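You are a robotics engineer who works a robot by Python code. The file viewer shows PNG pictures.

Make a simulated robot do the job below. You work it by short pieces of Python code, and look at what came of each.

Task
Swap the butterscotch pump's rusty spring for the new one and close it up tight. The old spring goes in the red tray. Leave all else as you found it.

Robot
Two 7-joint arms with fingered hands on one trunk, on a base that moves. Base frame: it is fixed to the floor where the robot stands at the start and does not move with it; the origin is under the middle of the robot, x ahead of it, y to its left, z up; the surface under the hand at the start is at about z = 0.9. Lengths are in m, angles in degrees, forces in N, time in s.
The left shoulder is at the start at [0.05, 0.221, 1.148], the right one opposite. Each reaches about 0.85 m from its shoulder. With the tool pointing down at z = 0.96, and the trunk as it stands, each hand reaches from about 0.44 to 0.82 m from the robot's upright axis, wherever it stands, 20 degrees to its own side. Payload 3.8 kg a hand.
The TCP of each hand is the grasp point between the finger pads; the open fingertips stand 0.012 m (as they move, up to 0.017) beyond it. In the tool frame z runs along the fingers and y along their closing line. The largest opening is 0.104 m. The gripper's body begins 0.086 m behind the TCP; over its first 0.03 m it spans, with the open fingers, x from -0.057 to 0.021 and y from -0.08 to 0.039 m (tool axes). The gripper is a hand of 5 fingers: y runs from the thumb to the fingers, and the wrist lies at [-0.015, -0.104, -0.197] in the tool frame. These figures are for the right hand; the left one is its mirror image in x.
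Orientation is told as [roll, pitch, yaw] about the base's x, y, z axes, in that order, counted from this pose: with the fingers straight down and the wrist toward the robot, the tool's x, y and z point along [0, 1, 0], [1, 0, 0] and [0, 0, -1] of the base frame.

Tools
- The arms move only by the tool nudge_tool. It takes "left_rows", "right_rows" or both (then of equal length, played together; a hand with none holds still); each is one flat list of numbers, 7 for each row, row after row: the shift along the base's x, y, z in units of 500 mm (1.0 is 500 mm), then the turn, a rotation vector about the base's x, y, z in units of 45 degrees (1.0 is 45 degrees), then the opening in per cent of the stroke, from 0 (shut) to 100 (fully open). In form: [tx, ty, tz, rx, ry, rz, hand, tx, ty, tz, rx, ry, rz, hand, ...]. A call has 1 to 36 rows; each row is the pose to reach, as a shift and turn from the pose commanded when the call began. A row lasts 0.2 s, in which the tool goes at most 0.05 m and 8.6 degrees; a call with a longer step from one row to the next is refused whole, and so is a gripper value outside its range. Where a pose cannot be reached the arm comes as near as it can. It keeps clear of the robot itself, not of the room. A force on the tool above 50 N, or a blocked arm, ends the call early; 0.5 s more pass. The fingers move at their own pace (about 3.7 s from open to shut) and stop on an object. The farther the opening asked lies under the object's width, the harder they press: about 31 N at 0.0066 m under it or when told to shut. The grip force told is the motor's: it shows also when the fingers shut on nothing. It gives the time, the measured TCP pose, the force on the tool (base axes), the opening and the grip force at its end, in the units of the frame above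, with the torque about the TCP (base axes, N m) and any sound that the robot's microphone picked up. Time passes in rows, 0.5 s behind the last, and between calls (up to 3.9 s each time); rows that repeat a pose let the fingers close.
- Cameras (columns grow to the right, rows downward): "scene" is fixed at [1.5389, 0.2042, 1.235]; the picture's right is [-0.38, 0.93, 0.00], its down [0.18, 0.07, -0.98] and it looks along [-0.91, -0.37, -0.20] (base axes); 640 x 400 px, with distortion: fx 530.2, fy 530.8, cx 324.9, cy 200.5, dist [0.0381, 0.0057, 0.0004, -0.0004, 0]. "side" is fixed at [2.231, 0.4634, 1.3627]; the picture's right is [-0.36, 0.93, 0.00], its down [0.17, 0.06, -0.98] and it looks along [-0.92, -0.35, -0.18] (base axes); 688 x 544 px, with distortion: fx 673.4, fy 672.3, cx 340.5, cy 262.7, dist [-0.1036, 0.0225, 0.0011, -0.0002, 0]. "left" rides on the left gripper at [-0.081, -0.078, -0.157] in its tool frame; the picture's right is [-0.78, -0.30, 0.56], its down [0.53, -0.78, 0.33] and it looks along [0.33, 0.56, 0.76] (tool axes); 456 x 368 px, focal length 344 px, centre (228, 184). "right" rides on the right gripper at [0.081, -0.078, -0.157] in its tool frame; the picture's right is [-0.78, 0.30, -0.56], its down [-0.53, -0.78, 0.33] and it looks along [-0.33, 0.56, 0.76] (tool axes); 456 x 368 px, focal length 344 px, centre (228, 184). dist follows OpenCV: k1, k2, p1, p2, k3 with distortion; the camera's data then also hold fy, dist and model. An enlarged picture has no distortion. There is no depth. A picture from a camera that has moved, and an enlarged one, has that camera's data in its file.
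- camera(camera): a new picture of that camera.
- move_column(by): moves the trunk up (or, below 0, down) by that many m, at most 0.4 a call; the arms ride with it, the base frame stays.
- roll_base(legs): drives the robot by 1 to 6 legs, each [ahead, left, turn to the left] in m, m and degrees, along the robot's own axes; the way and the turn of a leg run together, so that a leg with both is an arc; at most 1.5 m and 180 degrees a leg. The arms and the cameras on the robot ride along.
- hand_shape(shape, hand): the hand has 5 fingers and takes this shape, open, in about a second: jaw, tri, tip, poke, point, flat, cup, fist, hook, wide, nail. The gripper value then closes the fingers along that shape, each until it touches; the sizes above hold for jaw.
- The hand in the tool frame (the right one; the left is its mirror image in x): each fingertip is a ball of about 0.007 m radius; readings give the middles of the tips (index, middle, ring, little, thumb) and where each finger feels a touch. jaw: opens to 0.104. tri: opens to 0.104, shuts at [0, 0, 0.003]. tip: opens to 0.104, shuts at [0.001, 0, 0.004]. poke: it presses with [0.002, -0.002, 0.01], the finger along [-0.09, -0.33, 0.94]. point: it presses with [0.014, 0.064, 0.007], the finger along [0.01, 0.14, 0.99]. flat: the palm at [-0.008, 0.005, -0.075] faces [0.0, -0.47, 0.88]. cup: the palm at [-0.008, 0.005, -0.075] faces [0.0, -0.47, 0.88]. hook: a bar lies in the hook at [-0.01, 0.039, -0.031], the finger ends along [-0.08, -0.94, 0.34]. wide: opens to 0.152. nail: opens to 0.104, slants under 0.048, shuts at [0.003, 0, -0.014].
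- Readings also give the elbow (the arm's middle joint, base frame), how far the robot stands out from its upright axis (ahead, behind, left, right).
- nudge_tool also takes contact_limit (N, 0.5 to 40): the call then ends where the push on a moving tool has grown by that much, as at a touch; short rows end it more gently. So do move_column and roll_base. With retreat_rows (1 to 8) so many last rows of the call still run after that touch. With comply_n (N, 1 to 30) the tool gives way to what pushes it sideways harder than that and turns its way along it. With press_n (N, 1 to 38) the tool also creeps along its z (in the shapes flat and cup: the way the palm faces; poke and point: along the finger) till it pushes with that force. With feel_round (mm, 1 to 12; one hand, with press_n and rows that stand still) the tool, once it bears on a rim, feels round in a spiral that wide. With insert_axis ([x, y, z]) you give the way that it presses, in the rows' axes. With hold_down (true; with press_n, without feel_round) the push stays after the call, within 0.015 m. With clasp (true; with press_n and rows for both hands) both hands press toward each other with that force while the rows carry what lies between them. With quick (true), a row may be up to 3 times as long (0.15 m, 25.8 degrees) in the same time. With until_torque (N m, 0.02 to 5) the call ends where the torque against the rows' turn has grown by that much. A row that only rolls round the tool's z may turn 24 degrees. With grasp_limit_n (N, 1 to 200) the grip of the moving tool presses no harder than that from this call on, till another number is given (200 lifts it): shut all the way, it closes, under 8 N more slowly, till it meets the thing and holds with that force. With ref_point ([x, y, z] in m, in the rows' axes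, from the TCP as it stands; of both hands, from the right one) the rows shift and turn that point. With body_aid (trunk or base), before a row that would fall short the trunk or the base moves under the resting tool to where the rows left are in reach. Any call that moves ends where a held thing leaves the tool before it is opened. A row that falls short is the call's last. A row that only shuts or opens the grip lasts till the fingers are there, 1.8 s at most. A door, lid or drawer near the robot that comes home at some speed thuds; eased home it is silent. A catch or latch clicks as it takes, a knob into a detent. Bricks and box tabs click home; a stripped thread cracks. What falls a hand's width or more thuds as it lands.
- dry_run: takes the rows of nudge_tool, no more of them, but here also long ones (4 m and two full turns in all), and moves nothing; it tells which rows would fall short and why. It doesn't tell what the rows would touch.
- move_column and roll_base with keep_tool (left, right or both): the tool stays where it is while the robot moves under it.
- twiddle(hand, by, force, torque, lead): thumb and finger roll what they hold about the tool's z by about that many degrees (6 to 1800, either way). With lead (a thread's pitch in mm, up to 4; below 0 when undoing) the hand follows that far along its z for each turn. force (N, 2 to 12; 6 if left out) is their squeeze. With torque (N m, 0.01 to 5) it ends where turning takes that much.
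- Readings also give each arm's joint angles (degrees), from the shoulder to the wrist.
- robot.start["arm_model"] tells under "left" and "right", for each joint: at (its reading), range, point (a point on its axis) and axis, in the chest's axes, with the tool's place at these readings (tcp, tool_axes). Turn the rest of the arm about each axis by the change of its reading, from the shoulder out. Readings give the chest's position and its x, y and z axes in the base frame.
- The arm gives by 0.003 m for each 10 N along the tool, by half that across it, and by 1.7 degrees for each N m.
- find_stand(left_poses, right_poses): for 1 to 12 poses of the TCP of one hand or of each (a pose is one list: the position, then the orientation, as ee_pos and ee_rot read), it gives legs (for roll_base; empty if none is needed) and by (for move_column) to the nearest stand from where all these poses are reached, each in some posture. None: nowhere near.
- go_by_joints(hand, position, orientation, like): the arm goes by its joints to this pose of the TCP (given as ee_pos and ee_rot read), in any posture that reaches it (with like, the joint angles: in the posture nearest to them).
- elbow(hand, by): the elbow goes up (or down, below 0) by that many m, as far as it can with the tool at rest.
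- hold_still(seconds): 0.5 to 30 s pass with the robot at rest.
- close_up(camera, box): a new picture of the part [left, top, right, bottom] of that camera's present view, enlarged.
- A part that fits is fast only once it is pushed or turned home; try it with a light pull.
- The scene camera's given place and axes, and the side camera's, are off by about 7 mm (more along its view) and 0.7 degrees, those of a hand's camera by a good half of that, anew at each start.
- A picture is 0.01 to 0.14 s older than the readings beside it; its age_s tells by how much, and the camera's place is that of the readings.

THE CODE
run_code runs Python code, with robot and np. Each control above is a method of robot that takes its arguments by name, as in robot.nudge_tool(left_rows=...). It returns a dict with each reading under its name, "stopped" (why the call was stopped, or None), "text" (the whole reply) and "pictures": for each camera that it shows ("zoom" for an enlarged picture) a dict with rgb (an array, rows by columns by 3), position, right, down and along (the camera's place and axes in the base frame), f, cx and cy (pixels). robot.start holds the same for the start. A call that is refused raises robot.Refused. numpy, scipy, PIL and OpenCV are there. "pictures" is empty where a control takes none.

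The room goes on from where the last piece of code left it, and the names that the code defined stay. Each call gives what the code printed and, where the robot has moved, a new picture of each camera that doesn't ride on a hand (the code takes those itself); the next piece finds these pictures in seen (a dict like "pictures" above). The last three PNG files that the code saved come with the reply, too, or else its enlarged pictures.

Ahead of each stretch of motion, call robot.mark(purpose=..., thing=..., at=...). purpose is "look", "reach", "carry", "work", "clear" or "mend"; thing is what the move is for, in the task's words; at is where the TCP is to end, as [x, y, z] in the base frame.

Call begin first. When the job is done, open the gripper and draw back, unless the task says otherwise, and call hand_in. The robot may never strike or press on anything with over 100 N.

Request:
begin()

```text
The code runs in /workdir/runs/start0.
time: 0.0
left_ee_pos: [0.5682, 0.1525, 1.1349]
left_ee_rot: [0.0, 0.0, 0.1]
left_contact_force: [0.1, 0.4, 0.1]
left_wrist_torque: [0.0, -0.01, 0.04]
left_grip_width: 0.1037
left_finger_force: 0.0
left_shape: jaw
left_fingertips: [[-0.0063, 0.058, 0.003], [0.0103, 0.0583, 0.0044], [0.0274, 0.0604, 0.0], [0.0429, 0.0574, -0.0193], [-0.0002, -0.0593, 0.0019]]
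left_joint angles: [85.6, 32.0, -41.6, 97.1, 50.1, -107.2, 40.8]
left_elbow: [0.305, 0.3574, 1.1155]
right_ee_pos: [0.5145, -0.292, 1.1848]
right_ee_rot: [0.0, 0.0, 0.0]
right_contact_force: [0.0, -0.2, -0.4]
right_wrist_torque: [-0.02, 0.01, -0.01]
right_grip_width: 0.1037
right_finger_force: 0.1
right_shape: jaw
right_fingertips: [[0.0063, 0.0579, 0.0036], [-0.0106, 0.0585, 0.004], [-0.0279, 0.0585, -0.0009], [-0.0429, 0.0572, -0.0195], [-0.0001, -0.0596, 0.0022]]
right_joint angles: [89.7, 55.6, -37.4, 102.0, -111.4, 106.4, -148.1]
right_elbow: [0.2296, -0.4551, 1.1458]
trunk travel left (down, up): [-0.226, 0.23]
robot x, y, heading: [-0.0019, -0.0015, -0.1]
stands out: [0.645, 0.316, 0.438, 0.531]
chest position: [0.0111, 0.0005, 1.153]
chest axes: [[0.9901, 0.0, -0.14], [0.0, 1.0, 0.0], [0.14, 0.0, 0.9901]]
at 0 s; pictures: scene, side
```

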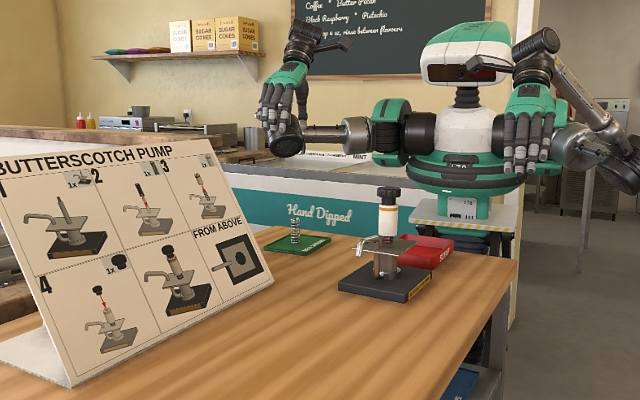

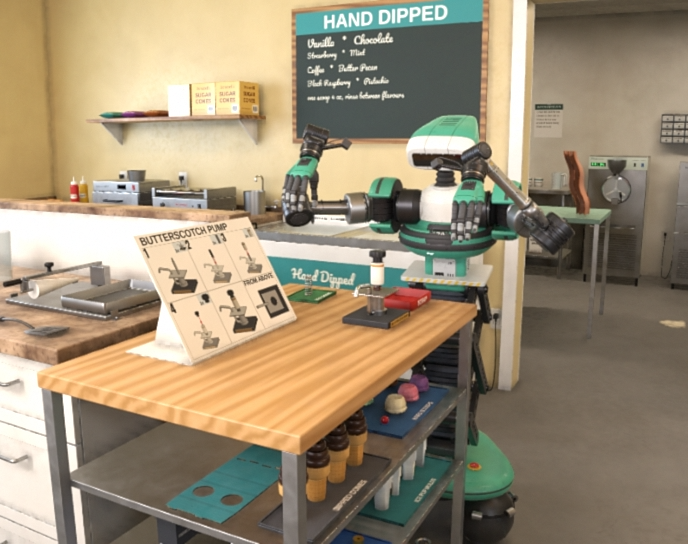

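```python
from PIL import Image
def sv(p,name):
    Image.fromarray(p['rgb']).save(name)
r=robot.close_up(camera='scene',box=[0,130,150,280]); sv(r['pictures']['zoom'],'a.png'); print(r['text'])
r=robot.close_up(camera='scene',box=[110,130,280,280]); sv(r['pictures']['zoom'],'b.png')
r=robot.close_up(camera='scene',box=[30,230,280,390]); sv(r['pictures']['zoom'],'c.png')
print(robot.start.keys())
print(r['pictures']['zoom'].keys())
```

```text
2.66 times; it has an f, cx and cy of its own
dict_keys(['stopped', 'text', 'time', 'left_ee_pos', 'left_ee_rot', 'left_contact_force', 'left_wrist_torque', 'left_grip_width', 'left_finger_force', 'left_shape', 'left_fingertips', 'left_joint angles', 'left_elbow', 'right_ee_pos', 'right_ee_rot', 'right_contact_force', 'right_wrist_torque', 'right_grip_width', 'right_finger_force', 'right_shape', 'right_fingertips', 'right_joint angles', 'right_elbow', 'trunk travel left (down, up)', 'robot x, y, heading', 'stands out', 'chest position', 'chest axes', 'pictures', 'arm_model'])
dict_keys(['position', 'right', 'down', 'along', 'f', 'cx', 'cy', 'age_s', 'rgb'])
at 0 s; pictures: a.png, b.png, c.png
```

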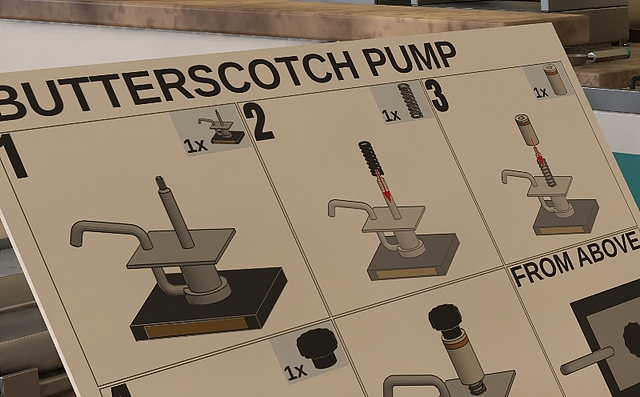

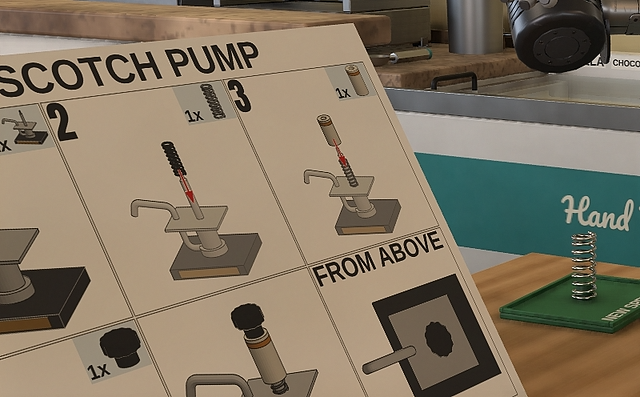

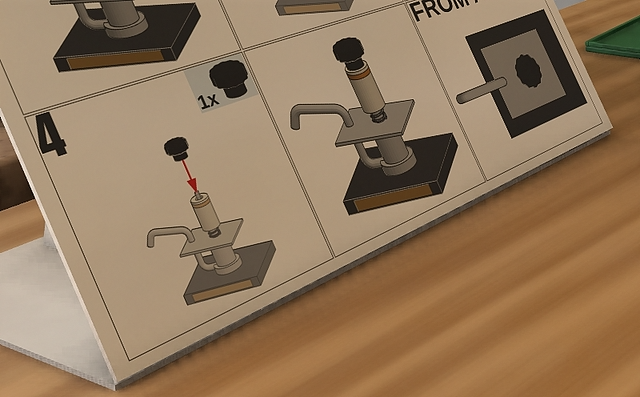

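```python
r=robot.close_up(camera='scene',box=[325,175,465,315]); sv(r['pictures']['zoom'],'a.png'); Zp=r['pictures']['zoom']
r=robot.close_up(camera='scene',box=[255,195,345,270]); sv(r['pictures']['zoom'],'b.png'); Zs=r['pictures']['zoom']
r=robot.close_up(camera='side',box=[280,235,440,340]); sv(r['pictures']['zoom'],'c.png'); Zside=r['pictures']['zoom']
```

```text
at 0 s; pictures: a.png, b.png, c.png
```

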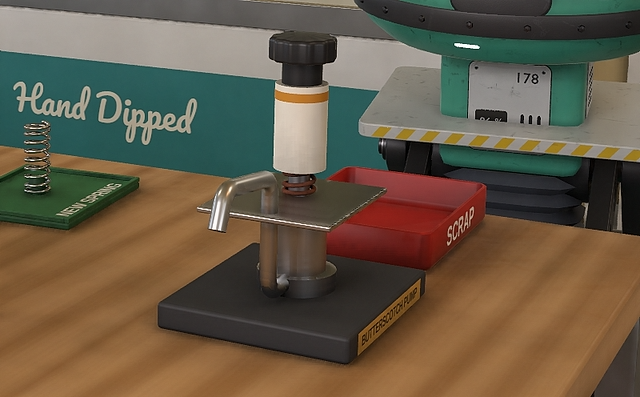

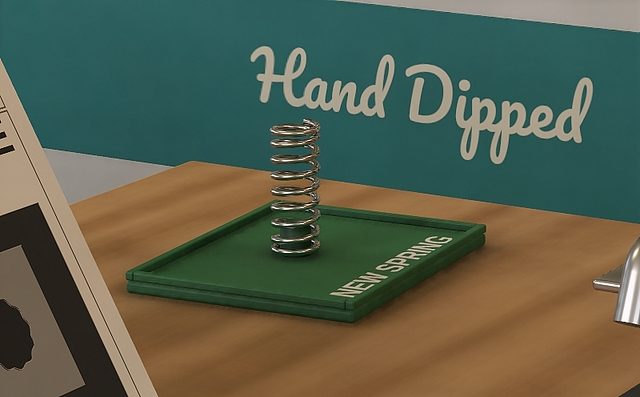

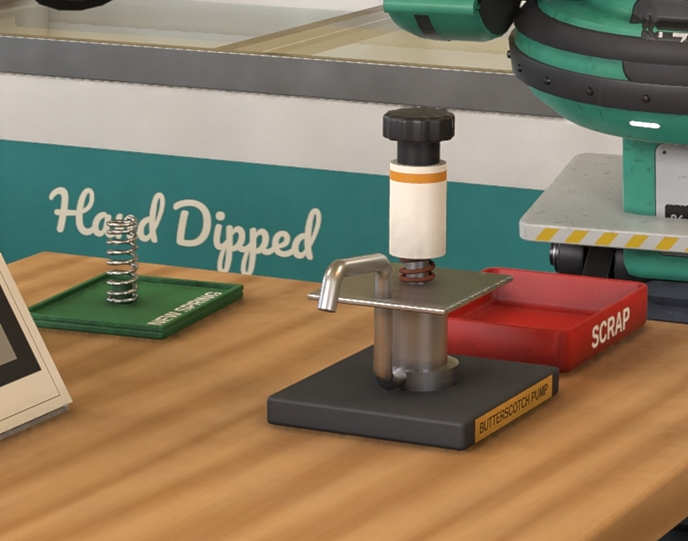

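```python
L0=robot.camera(camera='left')['pictures']['left']; R0=robot.camera(camera='right')['pictures']['right']
sv(L0,'a.png'); sv(R0,'b.png')
for p in (L0,R0):
    print({k:v for k,v in p.items() if k!='rgb'})
r=robot.close_up(camera='scene',box=[355,180,420,260]); sv(r['pictures']['zoom'],'c.png'); Zp2=r['pictures']['zoom']
print({k:v for k,v in Zp2.items() if k!='rgb'})
print(robot.start['arm_model'])
```

```text
{'position': array([0.4901, 0.0718, 1.2906]), 'right': array([-0.2951, -0.7764, -0.5569]), 'down': array([-0.7765,  0.5345, -0.3335]), 'along': array([ 0.5566,  0.3341, -0.7606]), 'f': 344.1, 'cx': 228.0, 'cy': 184.0, 'age_s': 0.019}
{'position': array([ 0.4341, -0.2113,  1.3428]), 'right': array([ 0.2975, -0.7754,  0.5569]), 'down': array([-0.7772, -0.5355, -0.3305]), 'along': array([ 0.5545, -0.3345, -0.762 ]), 'f': 344.1, 'cx': 228.0, 'cy': 184.0, 'age_s': 0.039}
{'position': array([1.5389, 0.2042, 1.235 ]), 'right': array([-0.379 ,  0.9254,  0.    ]), 'down': array([ 0.1829,  0.0749, -0.9803]), 'along': array([-0.9072, -0.3715, -0.1976]), 'f': 2633.9, 'cx': 9.1, 'cy': 101.6, 'age_s': 0.04}
{'left': {'at': [85.61, 32.0, -41.63, 97.06, 50.13, -107.24, 40.82], 'range': [[-66.0, 170.0], [-23.0, 147.0], [-147.0, 147.0], [2.0, 144.0], [-164.0, 164.0], [-115.0, 115.0], [-172.0, 172.0]], 'point': [[0.0396, 0.1521, 0.0002], [0.0396, 0.2211, 0.0002], [0.1137, 0.2676, -0.0055], [0.2986, 0.3592, 0.0026], [0.3565, 0.3072, 0.079], [0.4236, 0.168, 0.2398], [0.4626, 0.168, 0.2009]], 'axis': [[0.0, -1.0, 0.0], [0.0762, 0.0, 0.9971], [-0.8456, -0.5298, 0.0647], [0.3443, -0.634, -0.6925], [-0.3009, 0.6242, -0.721], [-0.4618, -0.7568, -0.4625], [-0.7077, 0.0001, 0.7065]], 'slides': [False, False, False, False, False, False, False], 'tcp': [0.5547, 0.153, 0.0591], 'tool_axes':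 [[0.0, 1.0, -0.0001], [0.9901, 0.0, 0.14], [0.14, -0.0001, -0.9901]]}, 'right': {'at': [89.75, 55.6, -37.35, 101.97, -111.45, 106.43, -148.14], 'range': [[-66.0, 170.0], [-23.0, 147.0], [-147.0, 147.0], [2.0, 144.0], [-164.0, 164.0], [-115.0, 115.0], [-172.0, 172.0]], 'point': [[0.0396, -0.152, 0.0002], [0.0396, -0.2211, 0.0002], [0.0891, -0.2933, 0.0], [0.2195, -0.4519, 0.023], [0.2784, -0.4205, 0.1093], [0.3622, -0.3075, 0.2823], [0.4011, -0.3075, 0.2435]], 'axis': [[0.0, -1.0, 0.0], [-0.0041, 0.0, -1.0], [0.5649, -0.8251, -0.0023], [-0.6534, -0.449, 0.6094], [0.3757, 0.5065, 0.7761], [-0.3728, 0.8493, -0.3738], [0.7075, -0.0005, -0.7067]], 'slides': [False, False, False, False, False, False, False], 'tcp': [0.4932, -0.2926, 0.1016], 'tool_axes': [[0.0003, 1.0, -0.0004], [0.9902, -0.0002, 0.1398], [0.1398, -0.0005, -0.9902]]}}
at 0 s; pictures: a.png, b.png, c.png
```

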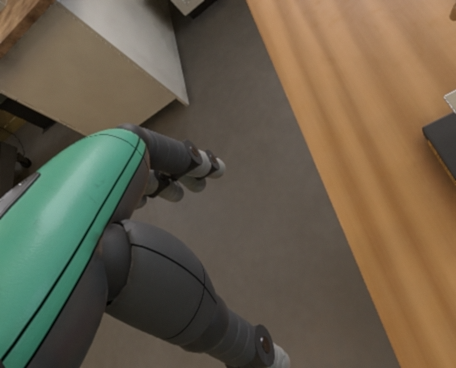

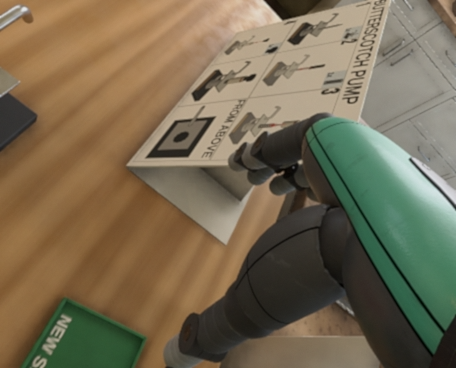

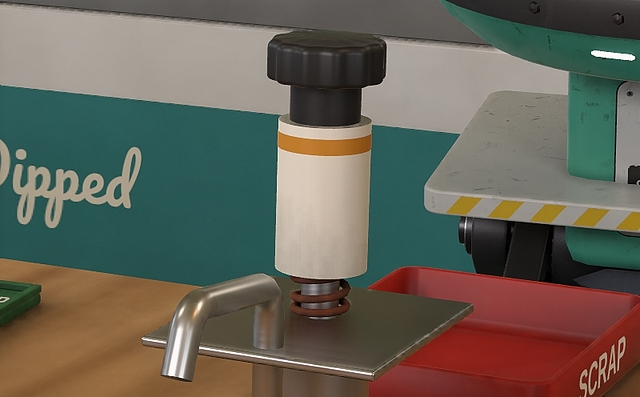

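```python
def ray(p,u,v):
    d=np.array(p['along'])+np.array(p['right'])*(u-p['cx'])/p['f']+np.array(p['down'])*(v-p['cy'])/p.get('fy',p['f'])
    return np.array(p['position'],float), d/np.linalg.norm(d)
def onz(p,u,v,z):
    o,d=ray(p,u,v); return o+d*(z-o[2])/d[2]
def proj(p,X):
    d=np.array(X)-p['position']; z=d@p['along']
    return np.array([p['cx']+p['f']*(d@p['right'])/z, p['cy']+p.get('fy',p['f'])*(d@p['down'])/z])
def tri(*obs):
    A=np.zeros((3,3));b=np.zeros(3)
    for p,u,v in obs:
        o,d=ray(p,u,v); M=np.eye(3)-np.outer(d,d); A+=M;b+=M@o
    X=np.linalg.solve(A,b)
    return X.round(4),[ (proj(p,X)-[u,v]).round(1) for p,u,v in obs]
np.set_printoptions(precision=4,suppress=True)
ZL=robot.close_up(camera='left',box=[376,70,456,200])['pictures']['zoom']; sv(ZL,'a.png')
ZR=robot.close_up(camera='right',box=[0,0,120,160])['pictures']['zoom']; sv(ZR,'b.png')
ZR2=robot.close_up(camera='right',box=[10,270,170,368])['pictures']['zoom']; sv(ZR2,'c.png')
for n,(u,v) in dict(bl=(158,327),bf=(348,364),br=(425,297)).items(): print(n,onz(Zp,u,v,0.9))
for n,(u,v) in dict(bl=(268,423),bf=(465,449),br=(558,396)).items(): print(n,onz(Zside,u,v,0.9))
```

```text
bl [ 0.7221 -0.1059  0.9   ]
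bf [0.7355 0.0159 0.9   ]
br [0.6068 0.0348 0.9   ]
bl [ 0.6514 -0.1317  0.9   ]
bf [ 0.6641 -0.0039  0.9   ]
br [0.5274 0.0155 0.9   ]
at 0 s; pictures: a.png, b.png, c.png
```

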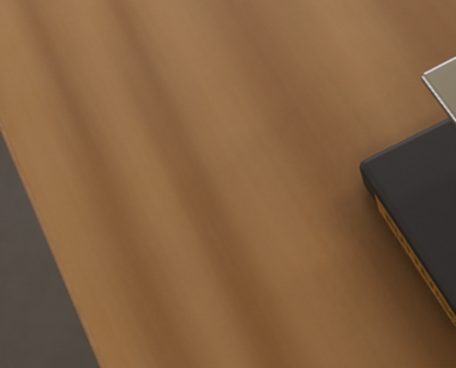

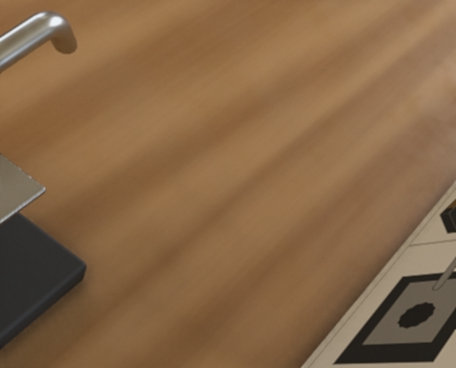

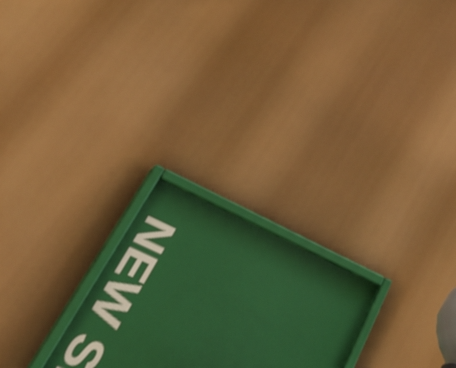

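```python
print('base bf top',tri((Zp,350,338),(ZL,361,165)), tri((Zside,466,423),(ZL,361,165)))
print('plate ff',tri((Zp2,374,373),(ZL,423,75)))
print('plate fl',tri((Zp2,141,339),(ZR,45,190)))
print('base bl top',tri((Zp,158,304),(ZR,86,265)), tri((Zside,268,398),(ZR,86,265)))
print('spout',tri((Zp2,177,378),(ZR,66,48)))
print('g1',tri((Zs,355,303),(ZR2,158,167)))
print('g2',tri((Zs,127,272),(ZR2,391,281)))
```

```text
base bf top (array([0.6876, 0.0018, 0.8976]), [array([-5.6, -2. ]), array([-7.3,  6.8])]) (array([0.6778, 0.0015, 0.9194]), [array([1.4, 0.3]), array([ 1.8, -1.9])])
plate ff (array([ 0.6715, -0.017 ,  0.9609]), [array([-11.1,  -4.8]), array([-10.3,  10.6])])
plate fl (array([ 0.6647, -0.1006,  0.9604]), [array([ 3.2, -0.3]), array([2.7, 1. ])])
base bl top (array([ 0.6763, -0.1225,  0.897 ]), [array([ 1.4, -0.1]), array([1.8, 0.5])]) (array([ 0.6641, -0.1265,  0.9192]), [array([ 0.6, -0.1]), array([0.9, 0.3])])
spout (array([ 0.7354, -0.0638,  0.9704]), [array([ 1.1, -0.2]), array([0.8, 0.4])])
g1 (array([ 0.497 , -0.2682,  0.8865]), [array([-3.2, -0.7]), array([-3.7, -0.1])])
g2 (array([ 0.4936, -0.3803,  0.8874]), [array([-4.8, -2. ]), array([-5.3,  0.2])])
at 0 s; pictures: none, as the robot has not moved
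```

```python
from scipy.spatial.transform import Rotation as Rot
from PIL import ImageDraw
R_0=np.array([[0,1,0],[1,0,0],[0,0,-1.]]).T
def Rtool(rpy): return Rot.from_euler('xyz',rpy,degrees=True).as_matrix()@R_0
def tips(r,h):
    return np.array(r[h+'_ee_pos'])+np.array(r[h+'_fingertips'])@Rtool(r[h+'_ee_rot']).T
def mark(p,pts,name,col='cyan',s=1):
    im=Image.fromarray(p['rgb']); 
    if s!=1: im=im.resize((im.width*s,im.height*s),Image.LANCZOS)
    d=ImageDraw.Draw(im)
    for X in pts:
        u,v=(proj(p,X)+.5)*s-.5; d.line([u-4,v,u+4,v],fill=col); d.line([u,v-4,u,v+4],fill=col)
    im.save(name)
S=robot.start
Hs_l=robot.close_up(camera='scene',box=[480,115,580,185])['pictures']['zoom']; mark(Hs_l,tips(S,'left'),'a.png')
Hs_r=robot.close_up(camera='scene',box=[235,85,335,155])['pictures']['zoom']; mark(Hs_r,tips(S,'right'),'b.png')
Hd=robot.close_up(camera='side',box=[270,160,500,260])['pictures']['zoom']; mark(Hd,list(tips(S,'right'))+list(tips(S,'left')),'c.png',s=2)
for p,h in ((Hs_l,'left'),(Hs_r,'right')): print([proj(p,X).round(1) for X in tips(S,h)],p['f'])
```

```text
[array([174.5, 240.7]), array([235. , 248.3]), array([299.5, 236.4]), array([363.8, 169.3]), array([220.9, 198.3])] 3015.9
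[array([300.9, 201.6]), array([257.7, 201.9]), array([214.5, 187.2]), array([178.2, 134. ]), array([422.4, 183.7])] 3015.9
at 0 s; pictures: a.png, b.png, c.png
```

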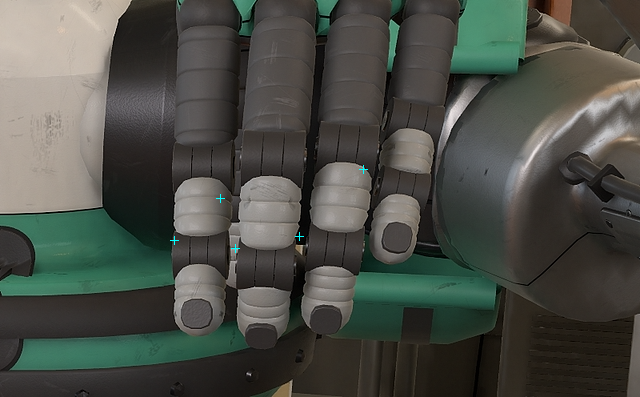

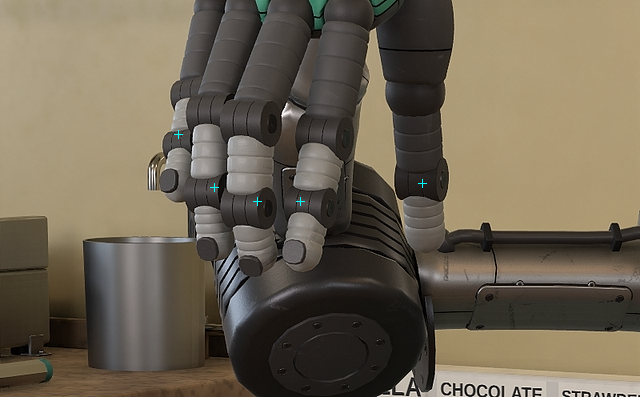

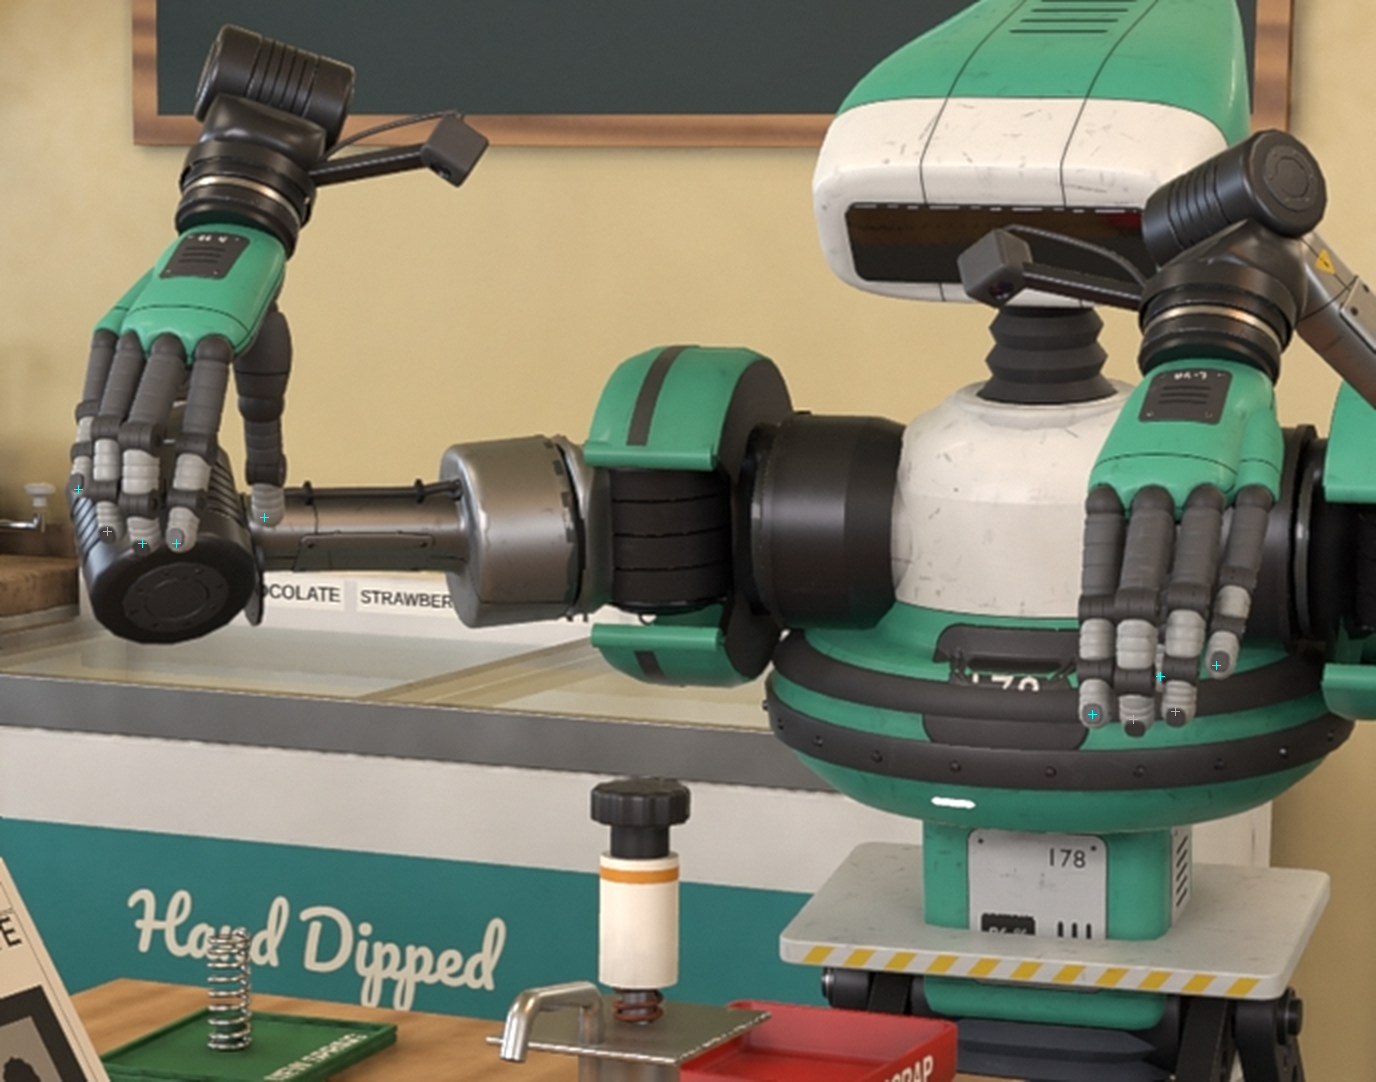

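```python
from scipy.optimize import least_squares
for p in (Zp,Zs,Zp2,Hs_l,Hs_r): p['cam']='scene'
for p in (Zside,Hd): p['cam']='side'
for p in (L0,ZL): p['cam']='left'
for p in (R0,ZR,ZR2): p['cam']='right'
CAMS=['scene','side','left','right']
COR={c:np.zeros(6) for c in CAMS}
def cor(p,c=None):
    c=COR[p['cam']] if c is None else c
    M=np.array([p['right'],p['down'],p['along']]).T
    M2=M@Rot.from_rotvec(c[:3]).as_matrix()
    q=dict(p); q['position']=np.array(p['position'])+M@c[3:]; q['right'],q['down'],q['along']=M2.T
    return q
known=[]
tl,tr=tips(S,'left'),tips(S,'right')
for X,uv in zip(tl,[(200,312),(263,321),(326,309),(392,240)]): known.append((Hs_l,X,uv,4))
for X,uv in zip(tr,[(301,250),(255,253),(213,238),(176,182),(424,231)]): known.append((Hs_r,X,uv,4))
for X,uv in zip(tl,[(1094,710),(1136,716),(1179,709),(1221,661)]): known.append((Hd,X,np.array(uv)/2,2))
for X,uv in zip(tr[[0,1,4]],[(181,537),(144,538),(267,511)]): known.append((Hd,X,np.array(uv)/2,2))
pts={'bf':[(Zp,350,338),(ZL,361,165),(Zside,466,423)],
'pff':[(Zp2,374,373),(ZL,423,75),(Zside,446,311)],
'pfl':[(Zp2,141,339),(ZR,45,190),(Zside,308,295)],
'bl':[(Zp,158,304),(ZR,86,265),(Zside,268,398)],
'spout':[(Zp2,177,378),(ZR,66,48),(Zside,327,310)],
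'g1':[(Zs,355,303),(ZR2,158,167),(Zside,165,328)],
'g2':[(Zs,127,272),(ZR2,391,281)],
'g4':[(Zs,486,225),(Zside,243,286)],
'knobtop':[(Zp2,327,38),(Zside,419,113)],
'pbr':[(Zp2,473,305),(Zside,513,277)],
'sprtop':[(Zs,296,128),(Zside,122,218)],
'sprbot':[(Zs,295,250),(Zside,122,300)],
}
def ba(show=True):
    names=list(pts); X0=[tri(*[(cor(o[0]),o[1],o[2]) for o in pts[n]])[0] for n in names]
    def res(x):
        C={c:x[6*i:6*i+6] for i,c in enumerate(CAMS)}; out=[]
        for c in CAMS:
            k=1 if c in('scene','side') else .55
            out+=list(C[c][:3]/np.radians(.6*k))+list(C[c][3:]/(np.array([.005,.005,.008])*k))
        for p,X,uv,s in known: out+=list((proj(cor(p,C[p['cam']]),X)-uv)/s)
        for i,n in enumerate(names):
            X=x[24+3*i:27+3*i]
            for o in pts[n]:
                p,u,v=o[:3]; out+=list((proj(cor(p,C[p['cam']]),X)-[u,v])/(o[3] if len(o)>3 else 1.5))
        return np.array(out)
    s=least_squares(res,np.r_[np.concatenate([COR[c] for c in CAMS]),np.concatenate(X0)])
    for i,c in enumerate(CAMS): COR[c]=s.x[6*i:6*i+6]
    P={n:s.x[24+3*i:27+3*i] for i,n in enumerate(names)}
    if show:
        sd=np.sqrt(np.diag(np.linalg.inv(s.jac.T@s.jac)))
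        print('cost',s.cost,len(s.fun))
        for c in CAMS: print(c,np.degrees(COR[c][:3]),COR[c][3:])
        for i,n in enumerate(names): print(n,P[n],sd[24+3*i:27+3*i],[(proj(cor(o[0]),P[n])-o[1:3]).round(0).tolist() for o in pts[n]])
    return P
P=ba()
mark(cor(L0),tl,'a.png',s=2); mark(cor(R0),tr,'b.png',s=2)
```

```text
cost 12.491028815522078 116
scene [ 0.7295  0.0384 -0.5425] [-0.0007 -0.0076  0.0189]
side [-0.0545 -0.0178 -0.1928] [-0.0004  0.0005  0.0014]
left [ 0.0364  0.0582 -0.0058] [ 0.0005 -0.0004 -0.0014]
right [-0.0107  0.0752  0.1061] [ 0.0002 -0.0003 -0.0005]
bf [0.678  0.0003 0.918 ] [0.0033 0.0012 0.0014] [[-0.0, -0.0], [-0.0, 0.0], [0.0, -0.0]]
pff [ 0.6623 -0.0179  0.9796] [0.0032 0.0011 0.0011] [[0.0, 0.0], [0.0, -0.0], [-0.0, -0.0]]
pfl [ 0.6542 -0.1056  0.9797] [0.0034 0.0014 0.0011] [[1.0, -0.0], [1.0, 0.0], [0.0, 0.0]]
bl [ 0.6662 -0.1262  0.9175] [0.0035 0.0015 0.0014] [[1.0, -0.0], [1.0, 0.0], [0.0, 0.0]]
spout [ 0.7223 -0.0699  0.9881] [0.0037 0.0015 0.0012] [[-1.0, -0.0], [-1.0, -1.0], [-0.0, 1.0]]
g1 [ 0.4946 -0.266   0.9106] [0.0034 0.0017 0.0014] [[-1.0, 0.0], [-1.0, -0.0], [-1.0, -1.0]]
g2 [ 0.4918 -0.3742  0.9109] [0.0035 0.0022 0.0015] [[1.0, 0.0], [1.0, 0.0]]
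g4 [ 0.3132 -0.2792  0.8995] [0.0457 0.0178 0.0121] [[-0.0, -0.0], [0.0, 0.0]]
knobtop [ 0.5973 -0.0563  1.0843] [0.0267 0.0076 0.0045] [[-0.0, 0.0], [-0.0, -1.0]]
pbr [ 0.5573 -0.007   0.9792] [0.0145 0.0034 0.0038] [[-0.0, 0.0], [0.0, -1.0]]
sprtop [ 0.445  -0.3167  0.9707] [0.0326 0.0151 0.0078] [[-1.0, -1.0], [1.0, 2.0]]
sprbot [ 0.4148 -0.3312  0.9065] [0.0279 0.0128 0.0079] [[0.0, 0.0], [-0.0, -0.0]]
at 0 s; pictures: a.png, b.png
```

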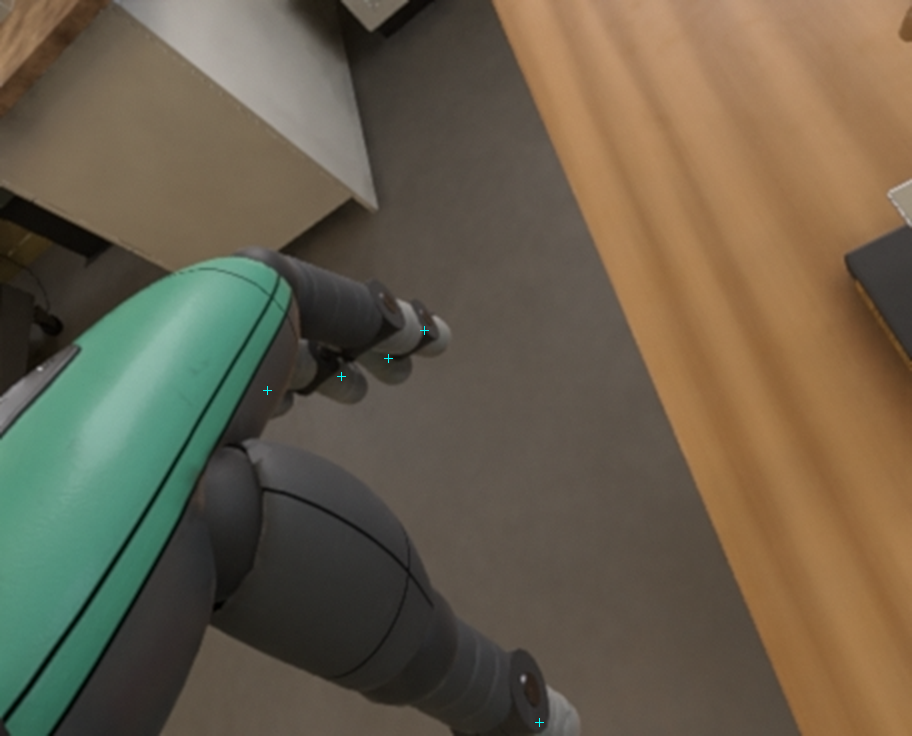

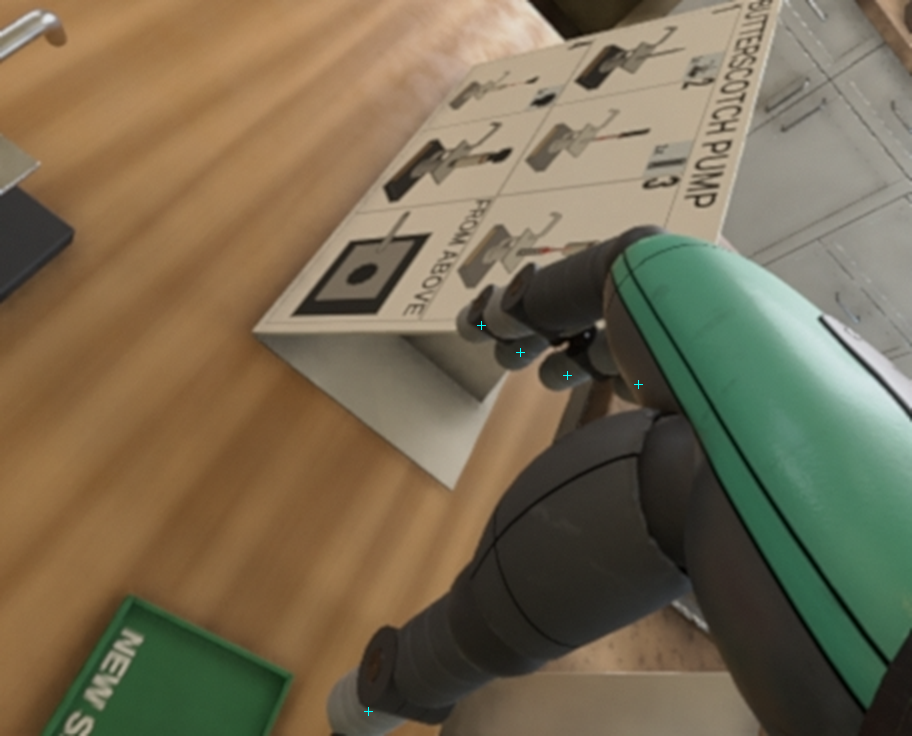

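```python
c=cor(Zp2)
ax=onz(c,320,313,0.980); print('axis',ax, onz(cor(Zside),417,281,.98))
print('pbr',onz(c,473,305,.98))
def hz(p,u,v,xy):
    o,d=ray(p,u,v); t=((np.array(xy[:2])-o[:2])@d[:2])/(d[:2]@d[:2]); return o+d*t
for n,(u1,u2,v) in dict(knobtop=(268,387,42),knobbot=(268,386,77),neck=(290,361,100),sltop=(279,372,121),slbot=(275,367,268),spring=(290,351,300),rod=(302,339,290)).items():
    a,b=hz(c,u1,v,ax),hz(c,u2,v,ax); print(n,(a+b)/2,np.linalg.norm(a-b))
c=cor(Zs); sp=onz(c,295,249,0.905); print('spring',sp, onz(cor(Zside),122,299,.905))
for n,(u1,u2,v) in dict(top=(270,321,127),bot=(271,320,250)).items():
    a,b=hz(c,u1,v,sp),hz(c,u2,v,sp); print(n,(a+b)/2,np.linalg.norm(a-b))
print('green',[onz(c,*uv,.9107) for uv in [(355,303),(127,272),(486,225),(275,203)]])
c=cor(Zp)
print('red bottom',onz(c,428,270,.9),onz(c,484,222,.9))
X=onz(c,428,270,.9); zt=hz(c,430,236,X)[2]; print(zt,[onz(c,*uv,zt) for uv in [(430,236),(487,184),(347,167)]])
print('base',[onz(c,*uv,.918) for uv in [(158,304),(350,338),(426,271),(250,243)]])
sc=robot.close_up(camera='scene',box=[230,190,540,400])['pictures']['zoom']; sc['cam']='scene'
mark(cor(sc),[[x,y,.9] for x in np.arange(.3,.91,.1) for y in np.arange(-.4,.21,.1)],'a.png',s=2)
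z=robot.close_up(camera='scene',box=[60,165,130,265])['pictures']['zoom'];
z=robot.close_up(camera='scene',box=[170,145,240,225])['pictures']['zoom']; sv(z,'b.png')
z=robot.close_up(camera='scene',box=[65,250,145,355])['pictures']['zoom']; sv(z,'c.png')
```

```text
axis [ 0.5945 -0.0563  0.98  ] [ 0.5944 -0.0571  0.98  ]
pbr [ 0.5594 -0.0064  0.98  ]
knobtop [ 0.5951 -0.0567  1.0827] 0.04327064000644003
knobbot [ 0.5951 -0.0565  1.0697] 0.043014263761177236
neck [ 0.5948 -0.0568  1.061 ] 0.025934891414642593
sltop [ 0.5949 -0.0566  1.0532] 0.03401681232516426
slbot [ 0.5949 -0.0565  0.9974] 0.03401747968587808
spring [ 0.5947 -0.0563  0.985 ] 0.022611783065984534
rod [ 0.5946 -0.0564  0.9889] 0.013706684861974839
spring [ 0.408  -0.3345  0.905 ] [ 0.406 -0.335  0.905]
top [ 0.408  -0.3342  0.9615] 0.022839291416281285
bot [ 0.408  -0.3342  0.9046] 0.02212753129733965
green [array([ 0.4939, -0.266 ,  0.9107]), array([ 0.4908, -0.375 ,  0.9107]), array([ 0.3527, -0.2635,  0.9107]), array([ 0.3559, -0.3698,  0.9107])]
red bottom [0.4732 0.0079 0.9   ] [0.3314 0.0252 0.9   ]
0.9254579213931522 [array([0.4731, 0.0081, 0.9255]), array([0.308 , 0.0225, 0.9255]), array([ 0.3002, -0.0955,  0.9255])]
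base [array([ 0.6679, -0.1259,  0.918 ]), array([0.6779, 0.0005, 0.918 ]), array([0.5316, 0.0171, 0.918 ]), array([ 0.5189, -0.1121,  0.918 ])]
at 0 s; pictures: a.png, b.png, c.png
```

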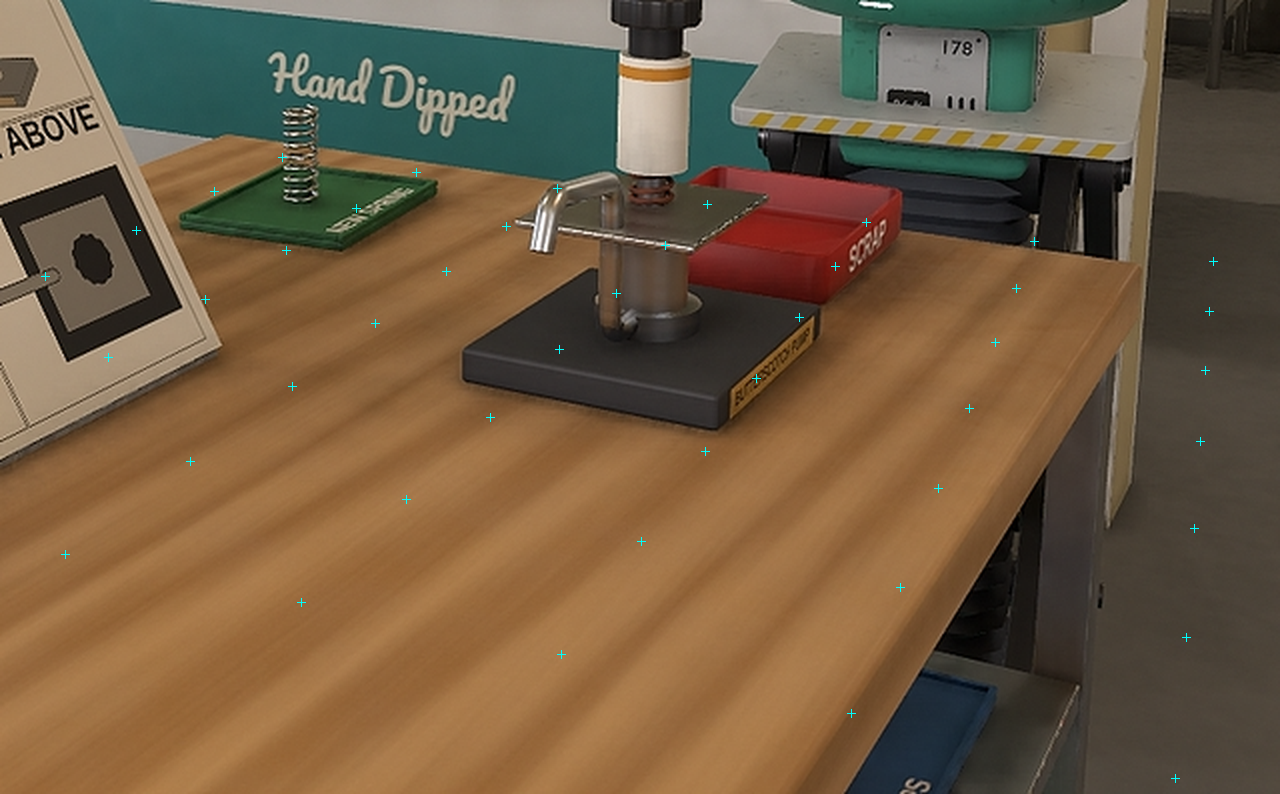

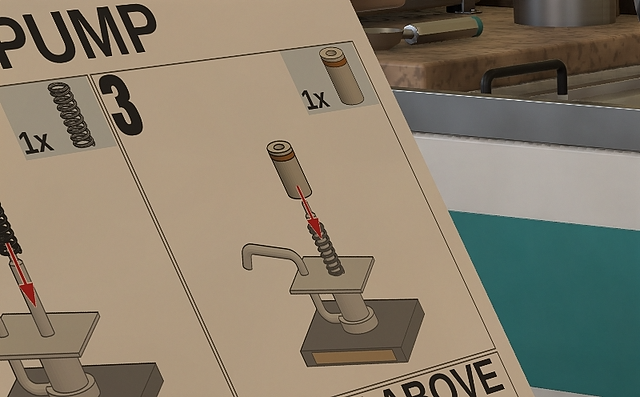

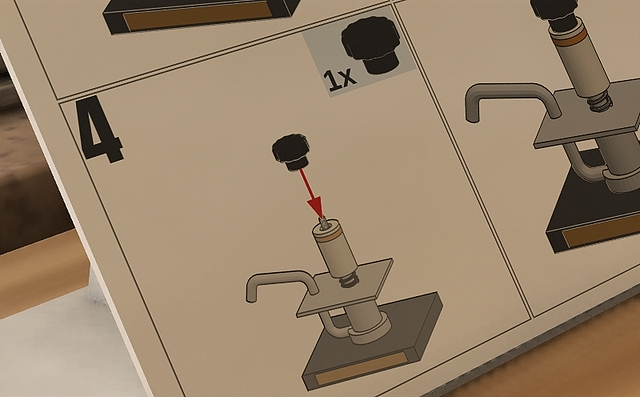

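```python
z=robot.close_up(camera='scene',box=[15,185,115,262])['pictures']['zoom']; sv(z,'a.png')
z=robot.close_up(camera='scene',box=[80,280,135,345])['pictures']['zoom']; sv(z,'b.png')
z=robot.close_up(camera='scene',box=[365,182,410,222])['pictures']['zoom']; sv(z,'c.png')
def dr(h,pos,rpy,op=60,st=None):
    st=st or S
    d=(np.array(pos)-st[h+'_ee_pos'])/.5
    rv=(Rot.from_euler('xyz',rpy,degrees=True)*Rot.from_euler('xyz',st[h+'_ee_rot'],degrees=True).inv()).as_rotvec(degrees=True)/45
    return robot.dry_run(**{h+'_rows':list(map(float,[*d,*rv,op]))})['text']
for h,pos,yaws in [('right',[.595,-.056,1.076],[0,30,60,90]),('left',[.595,-.056,1.076],[0,-30,-60,-90]),('right',[.408,-.334,.945],[0,30,60,-30]),('right',[.40,-.04,.95],[0,30,60,90]),('left',[.40,-.04,.95],[0,-30,-60,-90])]:
    for y in yaws: print(h,pos,y,dr(h,pos,[0,0,y]))
```

```text
right [0.595, -0.056, 1.076] 0 every row is in reach
right fingertips at the last pose, as now bent (base frame): [[0.652, -0.051, 1.073], [0.653, -0.068, 1.072], [0.653, -0.085, 1.076], [0.651, -0.1, 1.095], [0.535, -0.057, 1.074]]
right [0.595, -0.056, 1.076] 30 every row is in reach
right fingertips at the last pose, as now bent (base frame): [[0.641, -0.022, 1.073], [0.651, -0.037, 1.072], [0.659, -0.051, 1.076], [0.665, -0.065, 1.095], [0.543, -0.086, 1.074]]
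right [0.595, -0.056, 1.076] 60 right hand would fall short: row 1 (row 1: joint 7 at its end (1 is at the shoulder); short by 0.094 m and 21.0 degrees; another posture of the arm reaches the last pose; with body_aid the robot looks for a place from which the rows are in reach)
right fingertips at the last pose, as now bent (base frame): [[0.618, -0.003, 1.073], [0.633, -0.011, 1.072], [0.648, -0.02, 1.076], [0.66, -0.029, 1.095], [0.564, -0.108, 1.074]]
right [0.595, -0.056, 1.076] 90 right hand would fall short: row 1 (row 1: joint 7 at its end (1 is at the shoulder); short by 0.169 m and 56.0 degrees; another posture of the arm reaches the last pose; with body_aid the robot looks for a place from which the rows are in reach)
right fingertips at the last pose, as now bent (base frame): [[0.588, 0.001, 1.073], [0.605, 0.002, 1.072], [0.622, 0.002, 1.076], [0.637, 0.0, 1.095], [0.594, -0.116, 1.074]]
left [0.595, -0.056, 1.076] 0 every row is in reach
left fingertips at the last pose, as now bent (base frame): [[0.653, -0.062, 1.072], [0.654, -0.045, 1.071], [0.655, -0.028, 1.075], [0.652, -0.013, 1.094], [0.536, -0.055, 1.073]]
left [0.595, -0.056, 1.076] -30 every row is in reach
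left fingertips at the last pose, as now bent (base frame): [[0.642, -0.09, 1.072], [0.652, -0.076, 1.071], [0.661, -0.061, 1.075], [0.666, -0.047, 1.094], [0.544, -0.026, 1.073]]
left [0.595, -0.056, 1.076] -60 every row is in reach
left fingertips at the last pose, as now bent (base frame): [[0.619, -0.109, 1.072], [0.634, -0.101, 1.071], [0.649, -0.094, 1.075], [0.661, -0.084, 1.094], [0.566, -0.004, 1.073]]
left [0.595, -0.056, 1.076] -90 every row is in reach
left fingertips at the last pose, as now bent (base frame): [[0.589, -0.114, 1.072], [0.606, -0.115, 1.071], [0.623, -0.116, 1.075], [0.638, -0.113, 1.094], [0.595, 0.003, 1.073]]
right [0.408, -0.334, 0.945] 0 every row is in reach
right fingertips at the last pose, as now bent (base frame): [[0.465, -0.329, 0.942], [0.466, -0.346, 0.941], [0.466, -0.363, 0.945], [0.464, -0.378, 0.964], [0.348, -0.335, 0.943]]
right [0.408, -0.334, 0.945] 30 right hand would fall short: row 1 (row 1: joint 7 at its end (1 is at the shoulder); short by 0.063 m and 7.0 degrees; another posture of the arm reaches the last pose; with body_aid the robot looks for a place from which the rows are in reach)
right fingertips at the last pose, as now bent (base frame): [[0.454, -0.3, 0.942], [0.464, -0.315, 0.941], [0.472, -0.329, 0.945], [0.478, -0.343, 0.964], [0.356, -0.364, 0.943]]
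right [0.408, -0.334, 0.945] 60 right hand would fall short: row 1 (row 1: joint 7 at its end (1 is at the shoulder); short by 0.152 m and 35.0 degrees; another posture of the arm reaches the last pose; with body_aid the robot looks for a place from which the rows are in reach)
right fingertips at the last pose, as now bent (base frame): [[0.431, -0.281, 0.942], [0.446, -0.289, 0.941], [0.461, -0.298, 0.945], [0.473, -0.307, 0.964], [0.377, -0.386, 0.943]]
right [0.408, -0.334, 0.945] -30 every row is in reach
right fingertips at the last pose, as now bent (base frame): [[0.46, -0.358, 0.942], [0.452, -0.374, 0.941], [0.444, -0.388, 0.945], [0.435, -0.4, 0.964], [0.356, -0.305, 0.943]]
right [0.4, -0.04, 0.95] 0 every row is in reach
right fingertips at the last pose, as now bent (base frame): [[0.457, -0.035, 0.947], [0.458, -0.052, 0.946], [0.458, -0.069, 0.95], [0.456, -0.084, 0.969], [0.34, -0.041, 0.948]]
right [0.4, -0.04, 0.95] 30 every row is in reach
right fingertips at the last pose, as now bent (base frame): [[0.446, -0.006, 0.947], [0.456, -0.021, 0.946], [0.464, -0.035, 0.95], [0.47, -0.049, 0.969], [0.348, -0.07, 0.948]]
right [0.4, -0.04, 0.95] 60 every row is in reach
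right fingertips at the last pose, as now bent (base frame): [[0.423, 0.013, 0.947], [0.438, 0.005, 0.946], [0.453, -0.004, 0.95], [0.465, -0.013, 0.969], [0.369, -0.092, 0.948]]
right [0.4, -0.04, 0.95] 90 right hand would fall short: row 1 (row 1: joint 7 at its end (1 is at the shoulder); short by 0.166 m and 43.0 degrees; another posture of the arm reaches the last pose; with body_aid the robot looks for a place from which the rows are in reach)
right fingertips at the last pose, as now bent (base frame): [[0.393, 0.017, 0.947], [0.41, 0.018, 0.946], [0.427, 0.018, 0.95], [0.442, 0.016, 0.969], [0.399, -0.1, 0.948]]
left [0.4, -0.04, 0.95] 0 every row is in reach
left fingertips at the last pose, as now bent (base frame): [[0.458, -0.046, 0.946], [0.459, -0.029, 0.945], [0.46, -0.012, 0.949], [0.457, 0.003, 0.968], [0.341, -0.039, 0.947]]
left [0.4, -0.04, 0.95] -30 every row is in reach
left fingertips at the last pose, as now bent (base frame): [[0.447, -0.074, 0.946], [0.457, -0.06, 0.945], [0.466, -0.045, 0.949], [0.471, -0.031, 0.968], [0.349, -0.01, 0.947]]
left [0.4, -0.04, 0.95] -60 every row is in reach
left fingertips at the last pose, as now bent (base frame): [[0.424, -0.093, 0.946], [0.439, -0.085, 0.945], [0.454, -0.078, 0.949], [0.466, -0.068, 0.968], [0.371, 0.012, 0.947]]
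left [0.4, -0.04, 0.95] -90 every row is in reach
left fingertips at the last pose, as now bent (base frame): [[0.394, -0.098, 0.946], [0.411, -0.099, 0.945], [0.428, -0.1, 0.949], [0.443, -0.097, 0.968], [0.4, 0.019, 0.947]]
at 0 s; pictures: scene, side, a.png, b.png, c.png
```

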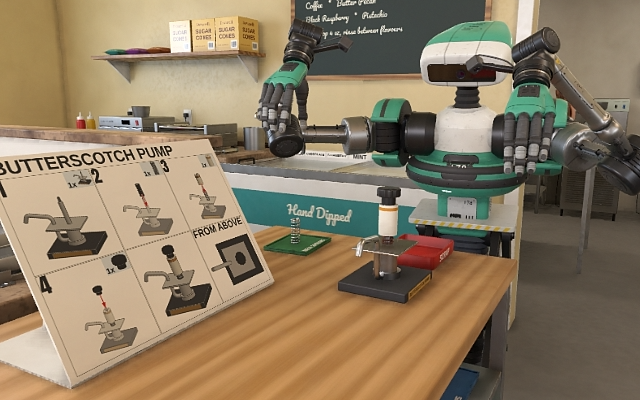

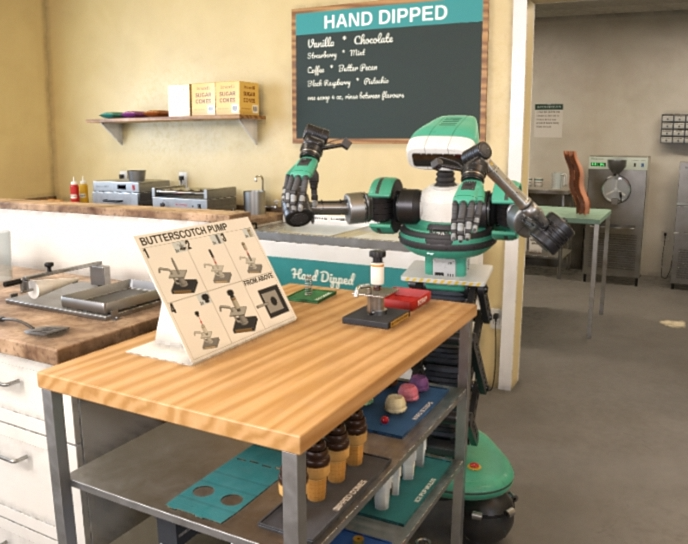

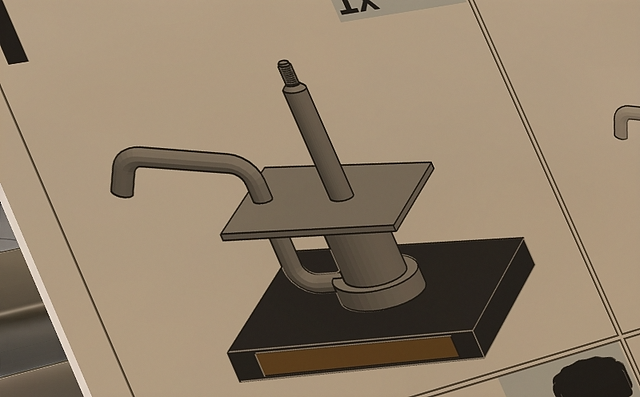

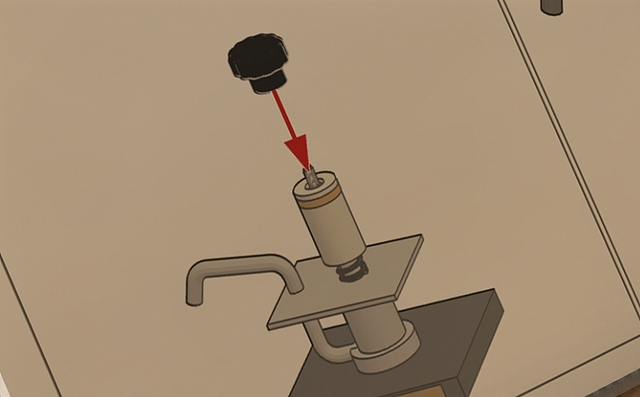

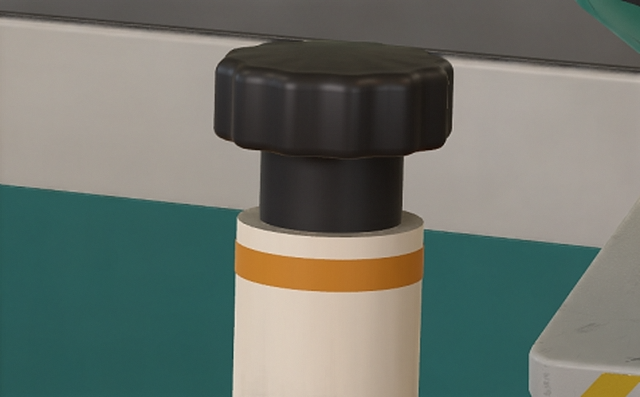

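```python
for y in [60,45,30,15,-105,-120,-135,-150]: print(y,dr('left',[.595,-.056,1.076],[0,0,y]).split('\n')[0][:150])
for y in [-60,-45,-30,-15,15]: print(y,dr('right',[.595,-.056,1.03],[0,0,y]).split('\n')[0][:150])
z=robot.close_up(camera='scene',box=[50,190,70,210])['pictures']['zoom']; sv(z,'a.png')
z=robot.close_up(camera='right',box=[300,8,350,48])['pictures']['zoom']; sv(z,'b.png')
```

```text
60 every row is in reach
45 every row is in reach
30 every row is in reach
15 every row is in reach
-105 every row is in reach
-120 left hand would fall short: row 1 (row 1: the arm is stretched; short by 0.023 m and 13.0 degrees; no clear posture reaches the last pose from here; i
-135 left hand would fall short: row 1 (row 1: the arm is stretched; short by 0.04 m and 24.0 degrees; no clear posture reaches the last pose from here; it
-150 left hand would fall short: row 1 (row 1: the arm is stretched; short by 0.055 m and 37.0 degrees; no clear posture reaches the last pose from here; i
-60 every row is in reach
-45 every row is in reach
-30 every row is in reach
-15 every row is in reach
15 every row is in reach
at 0 s; pictures: scene, side, a.png, b.png
```

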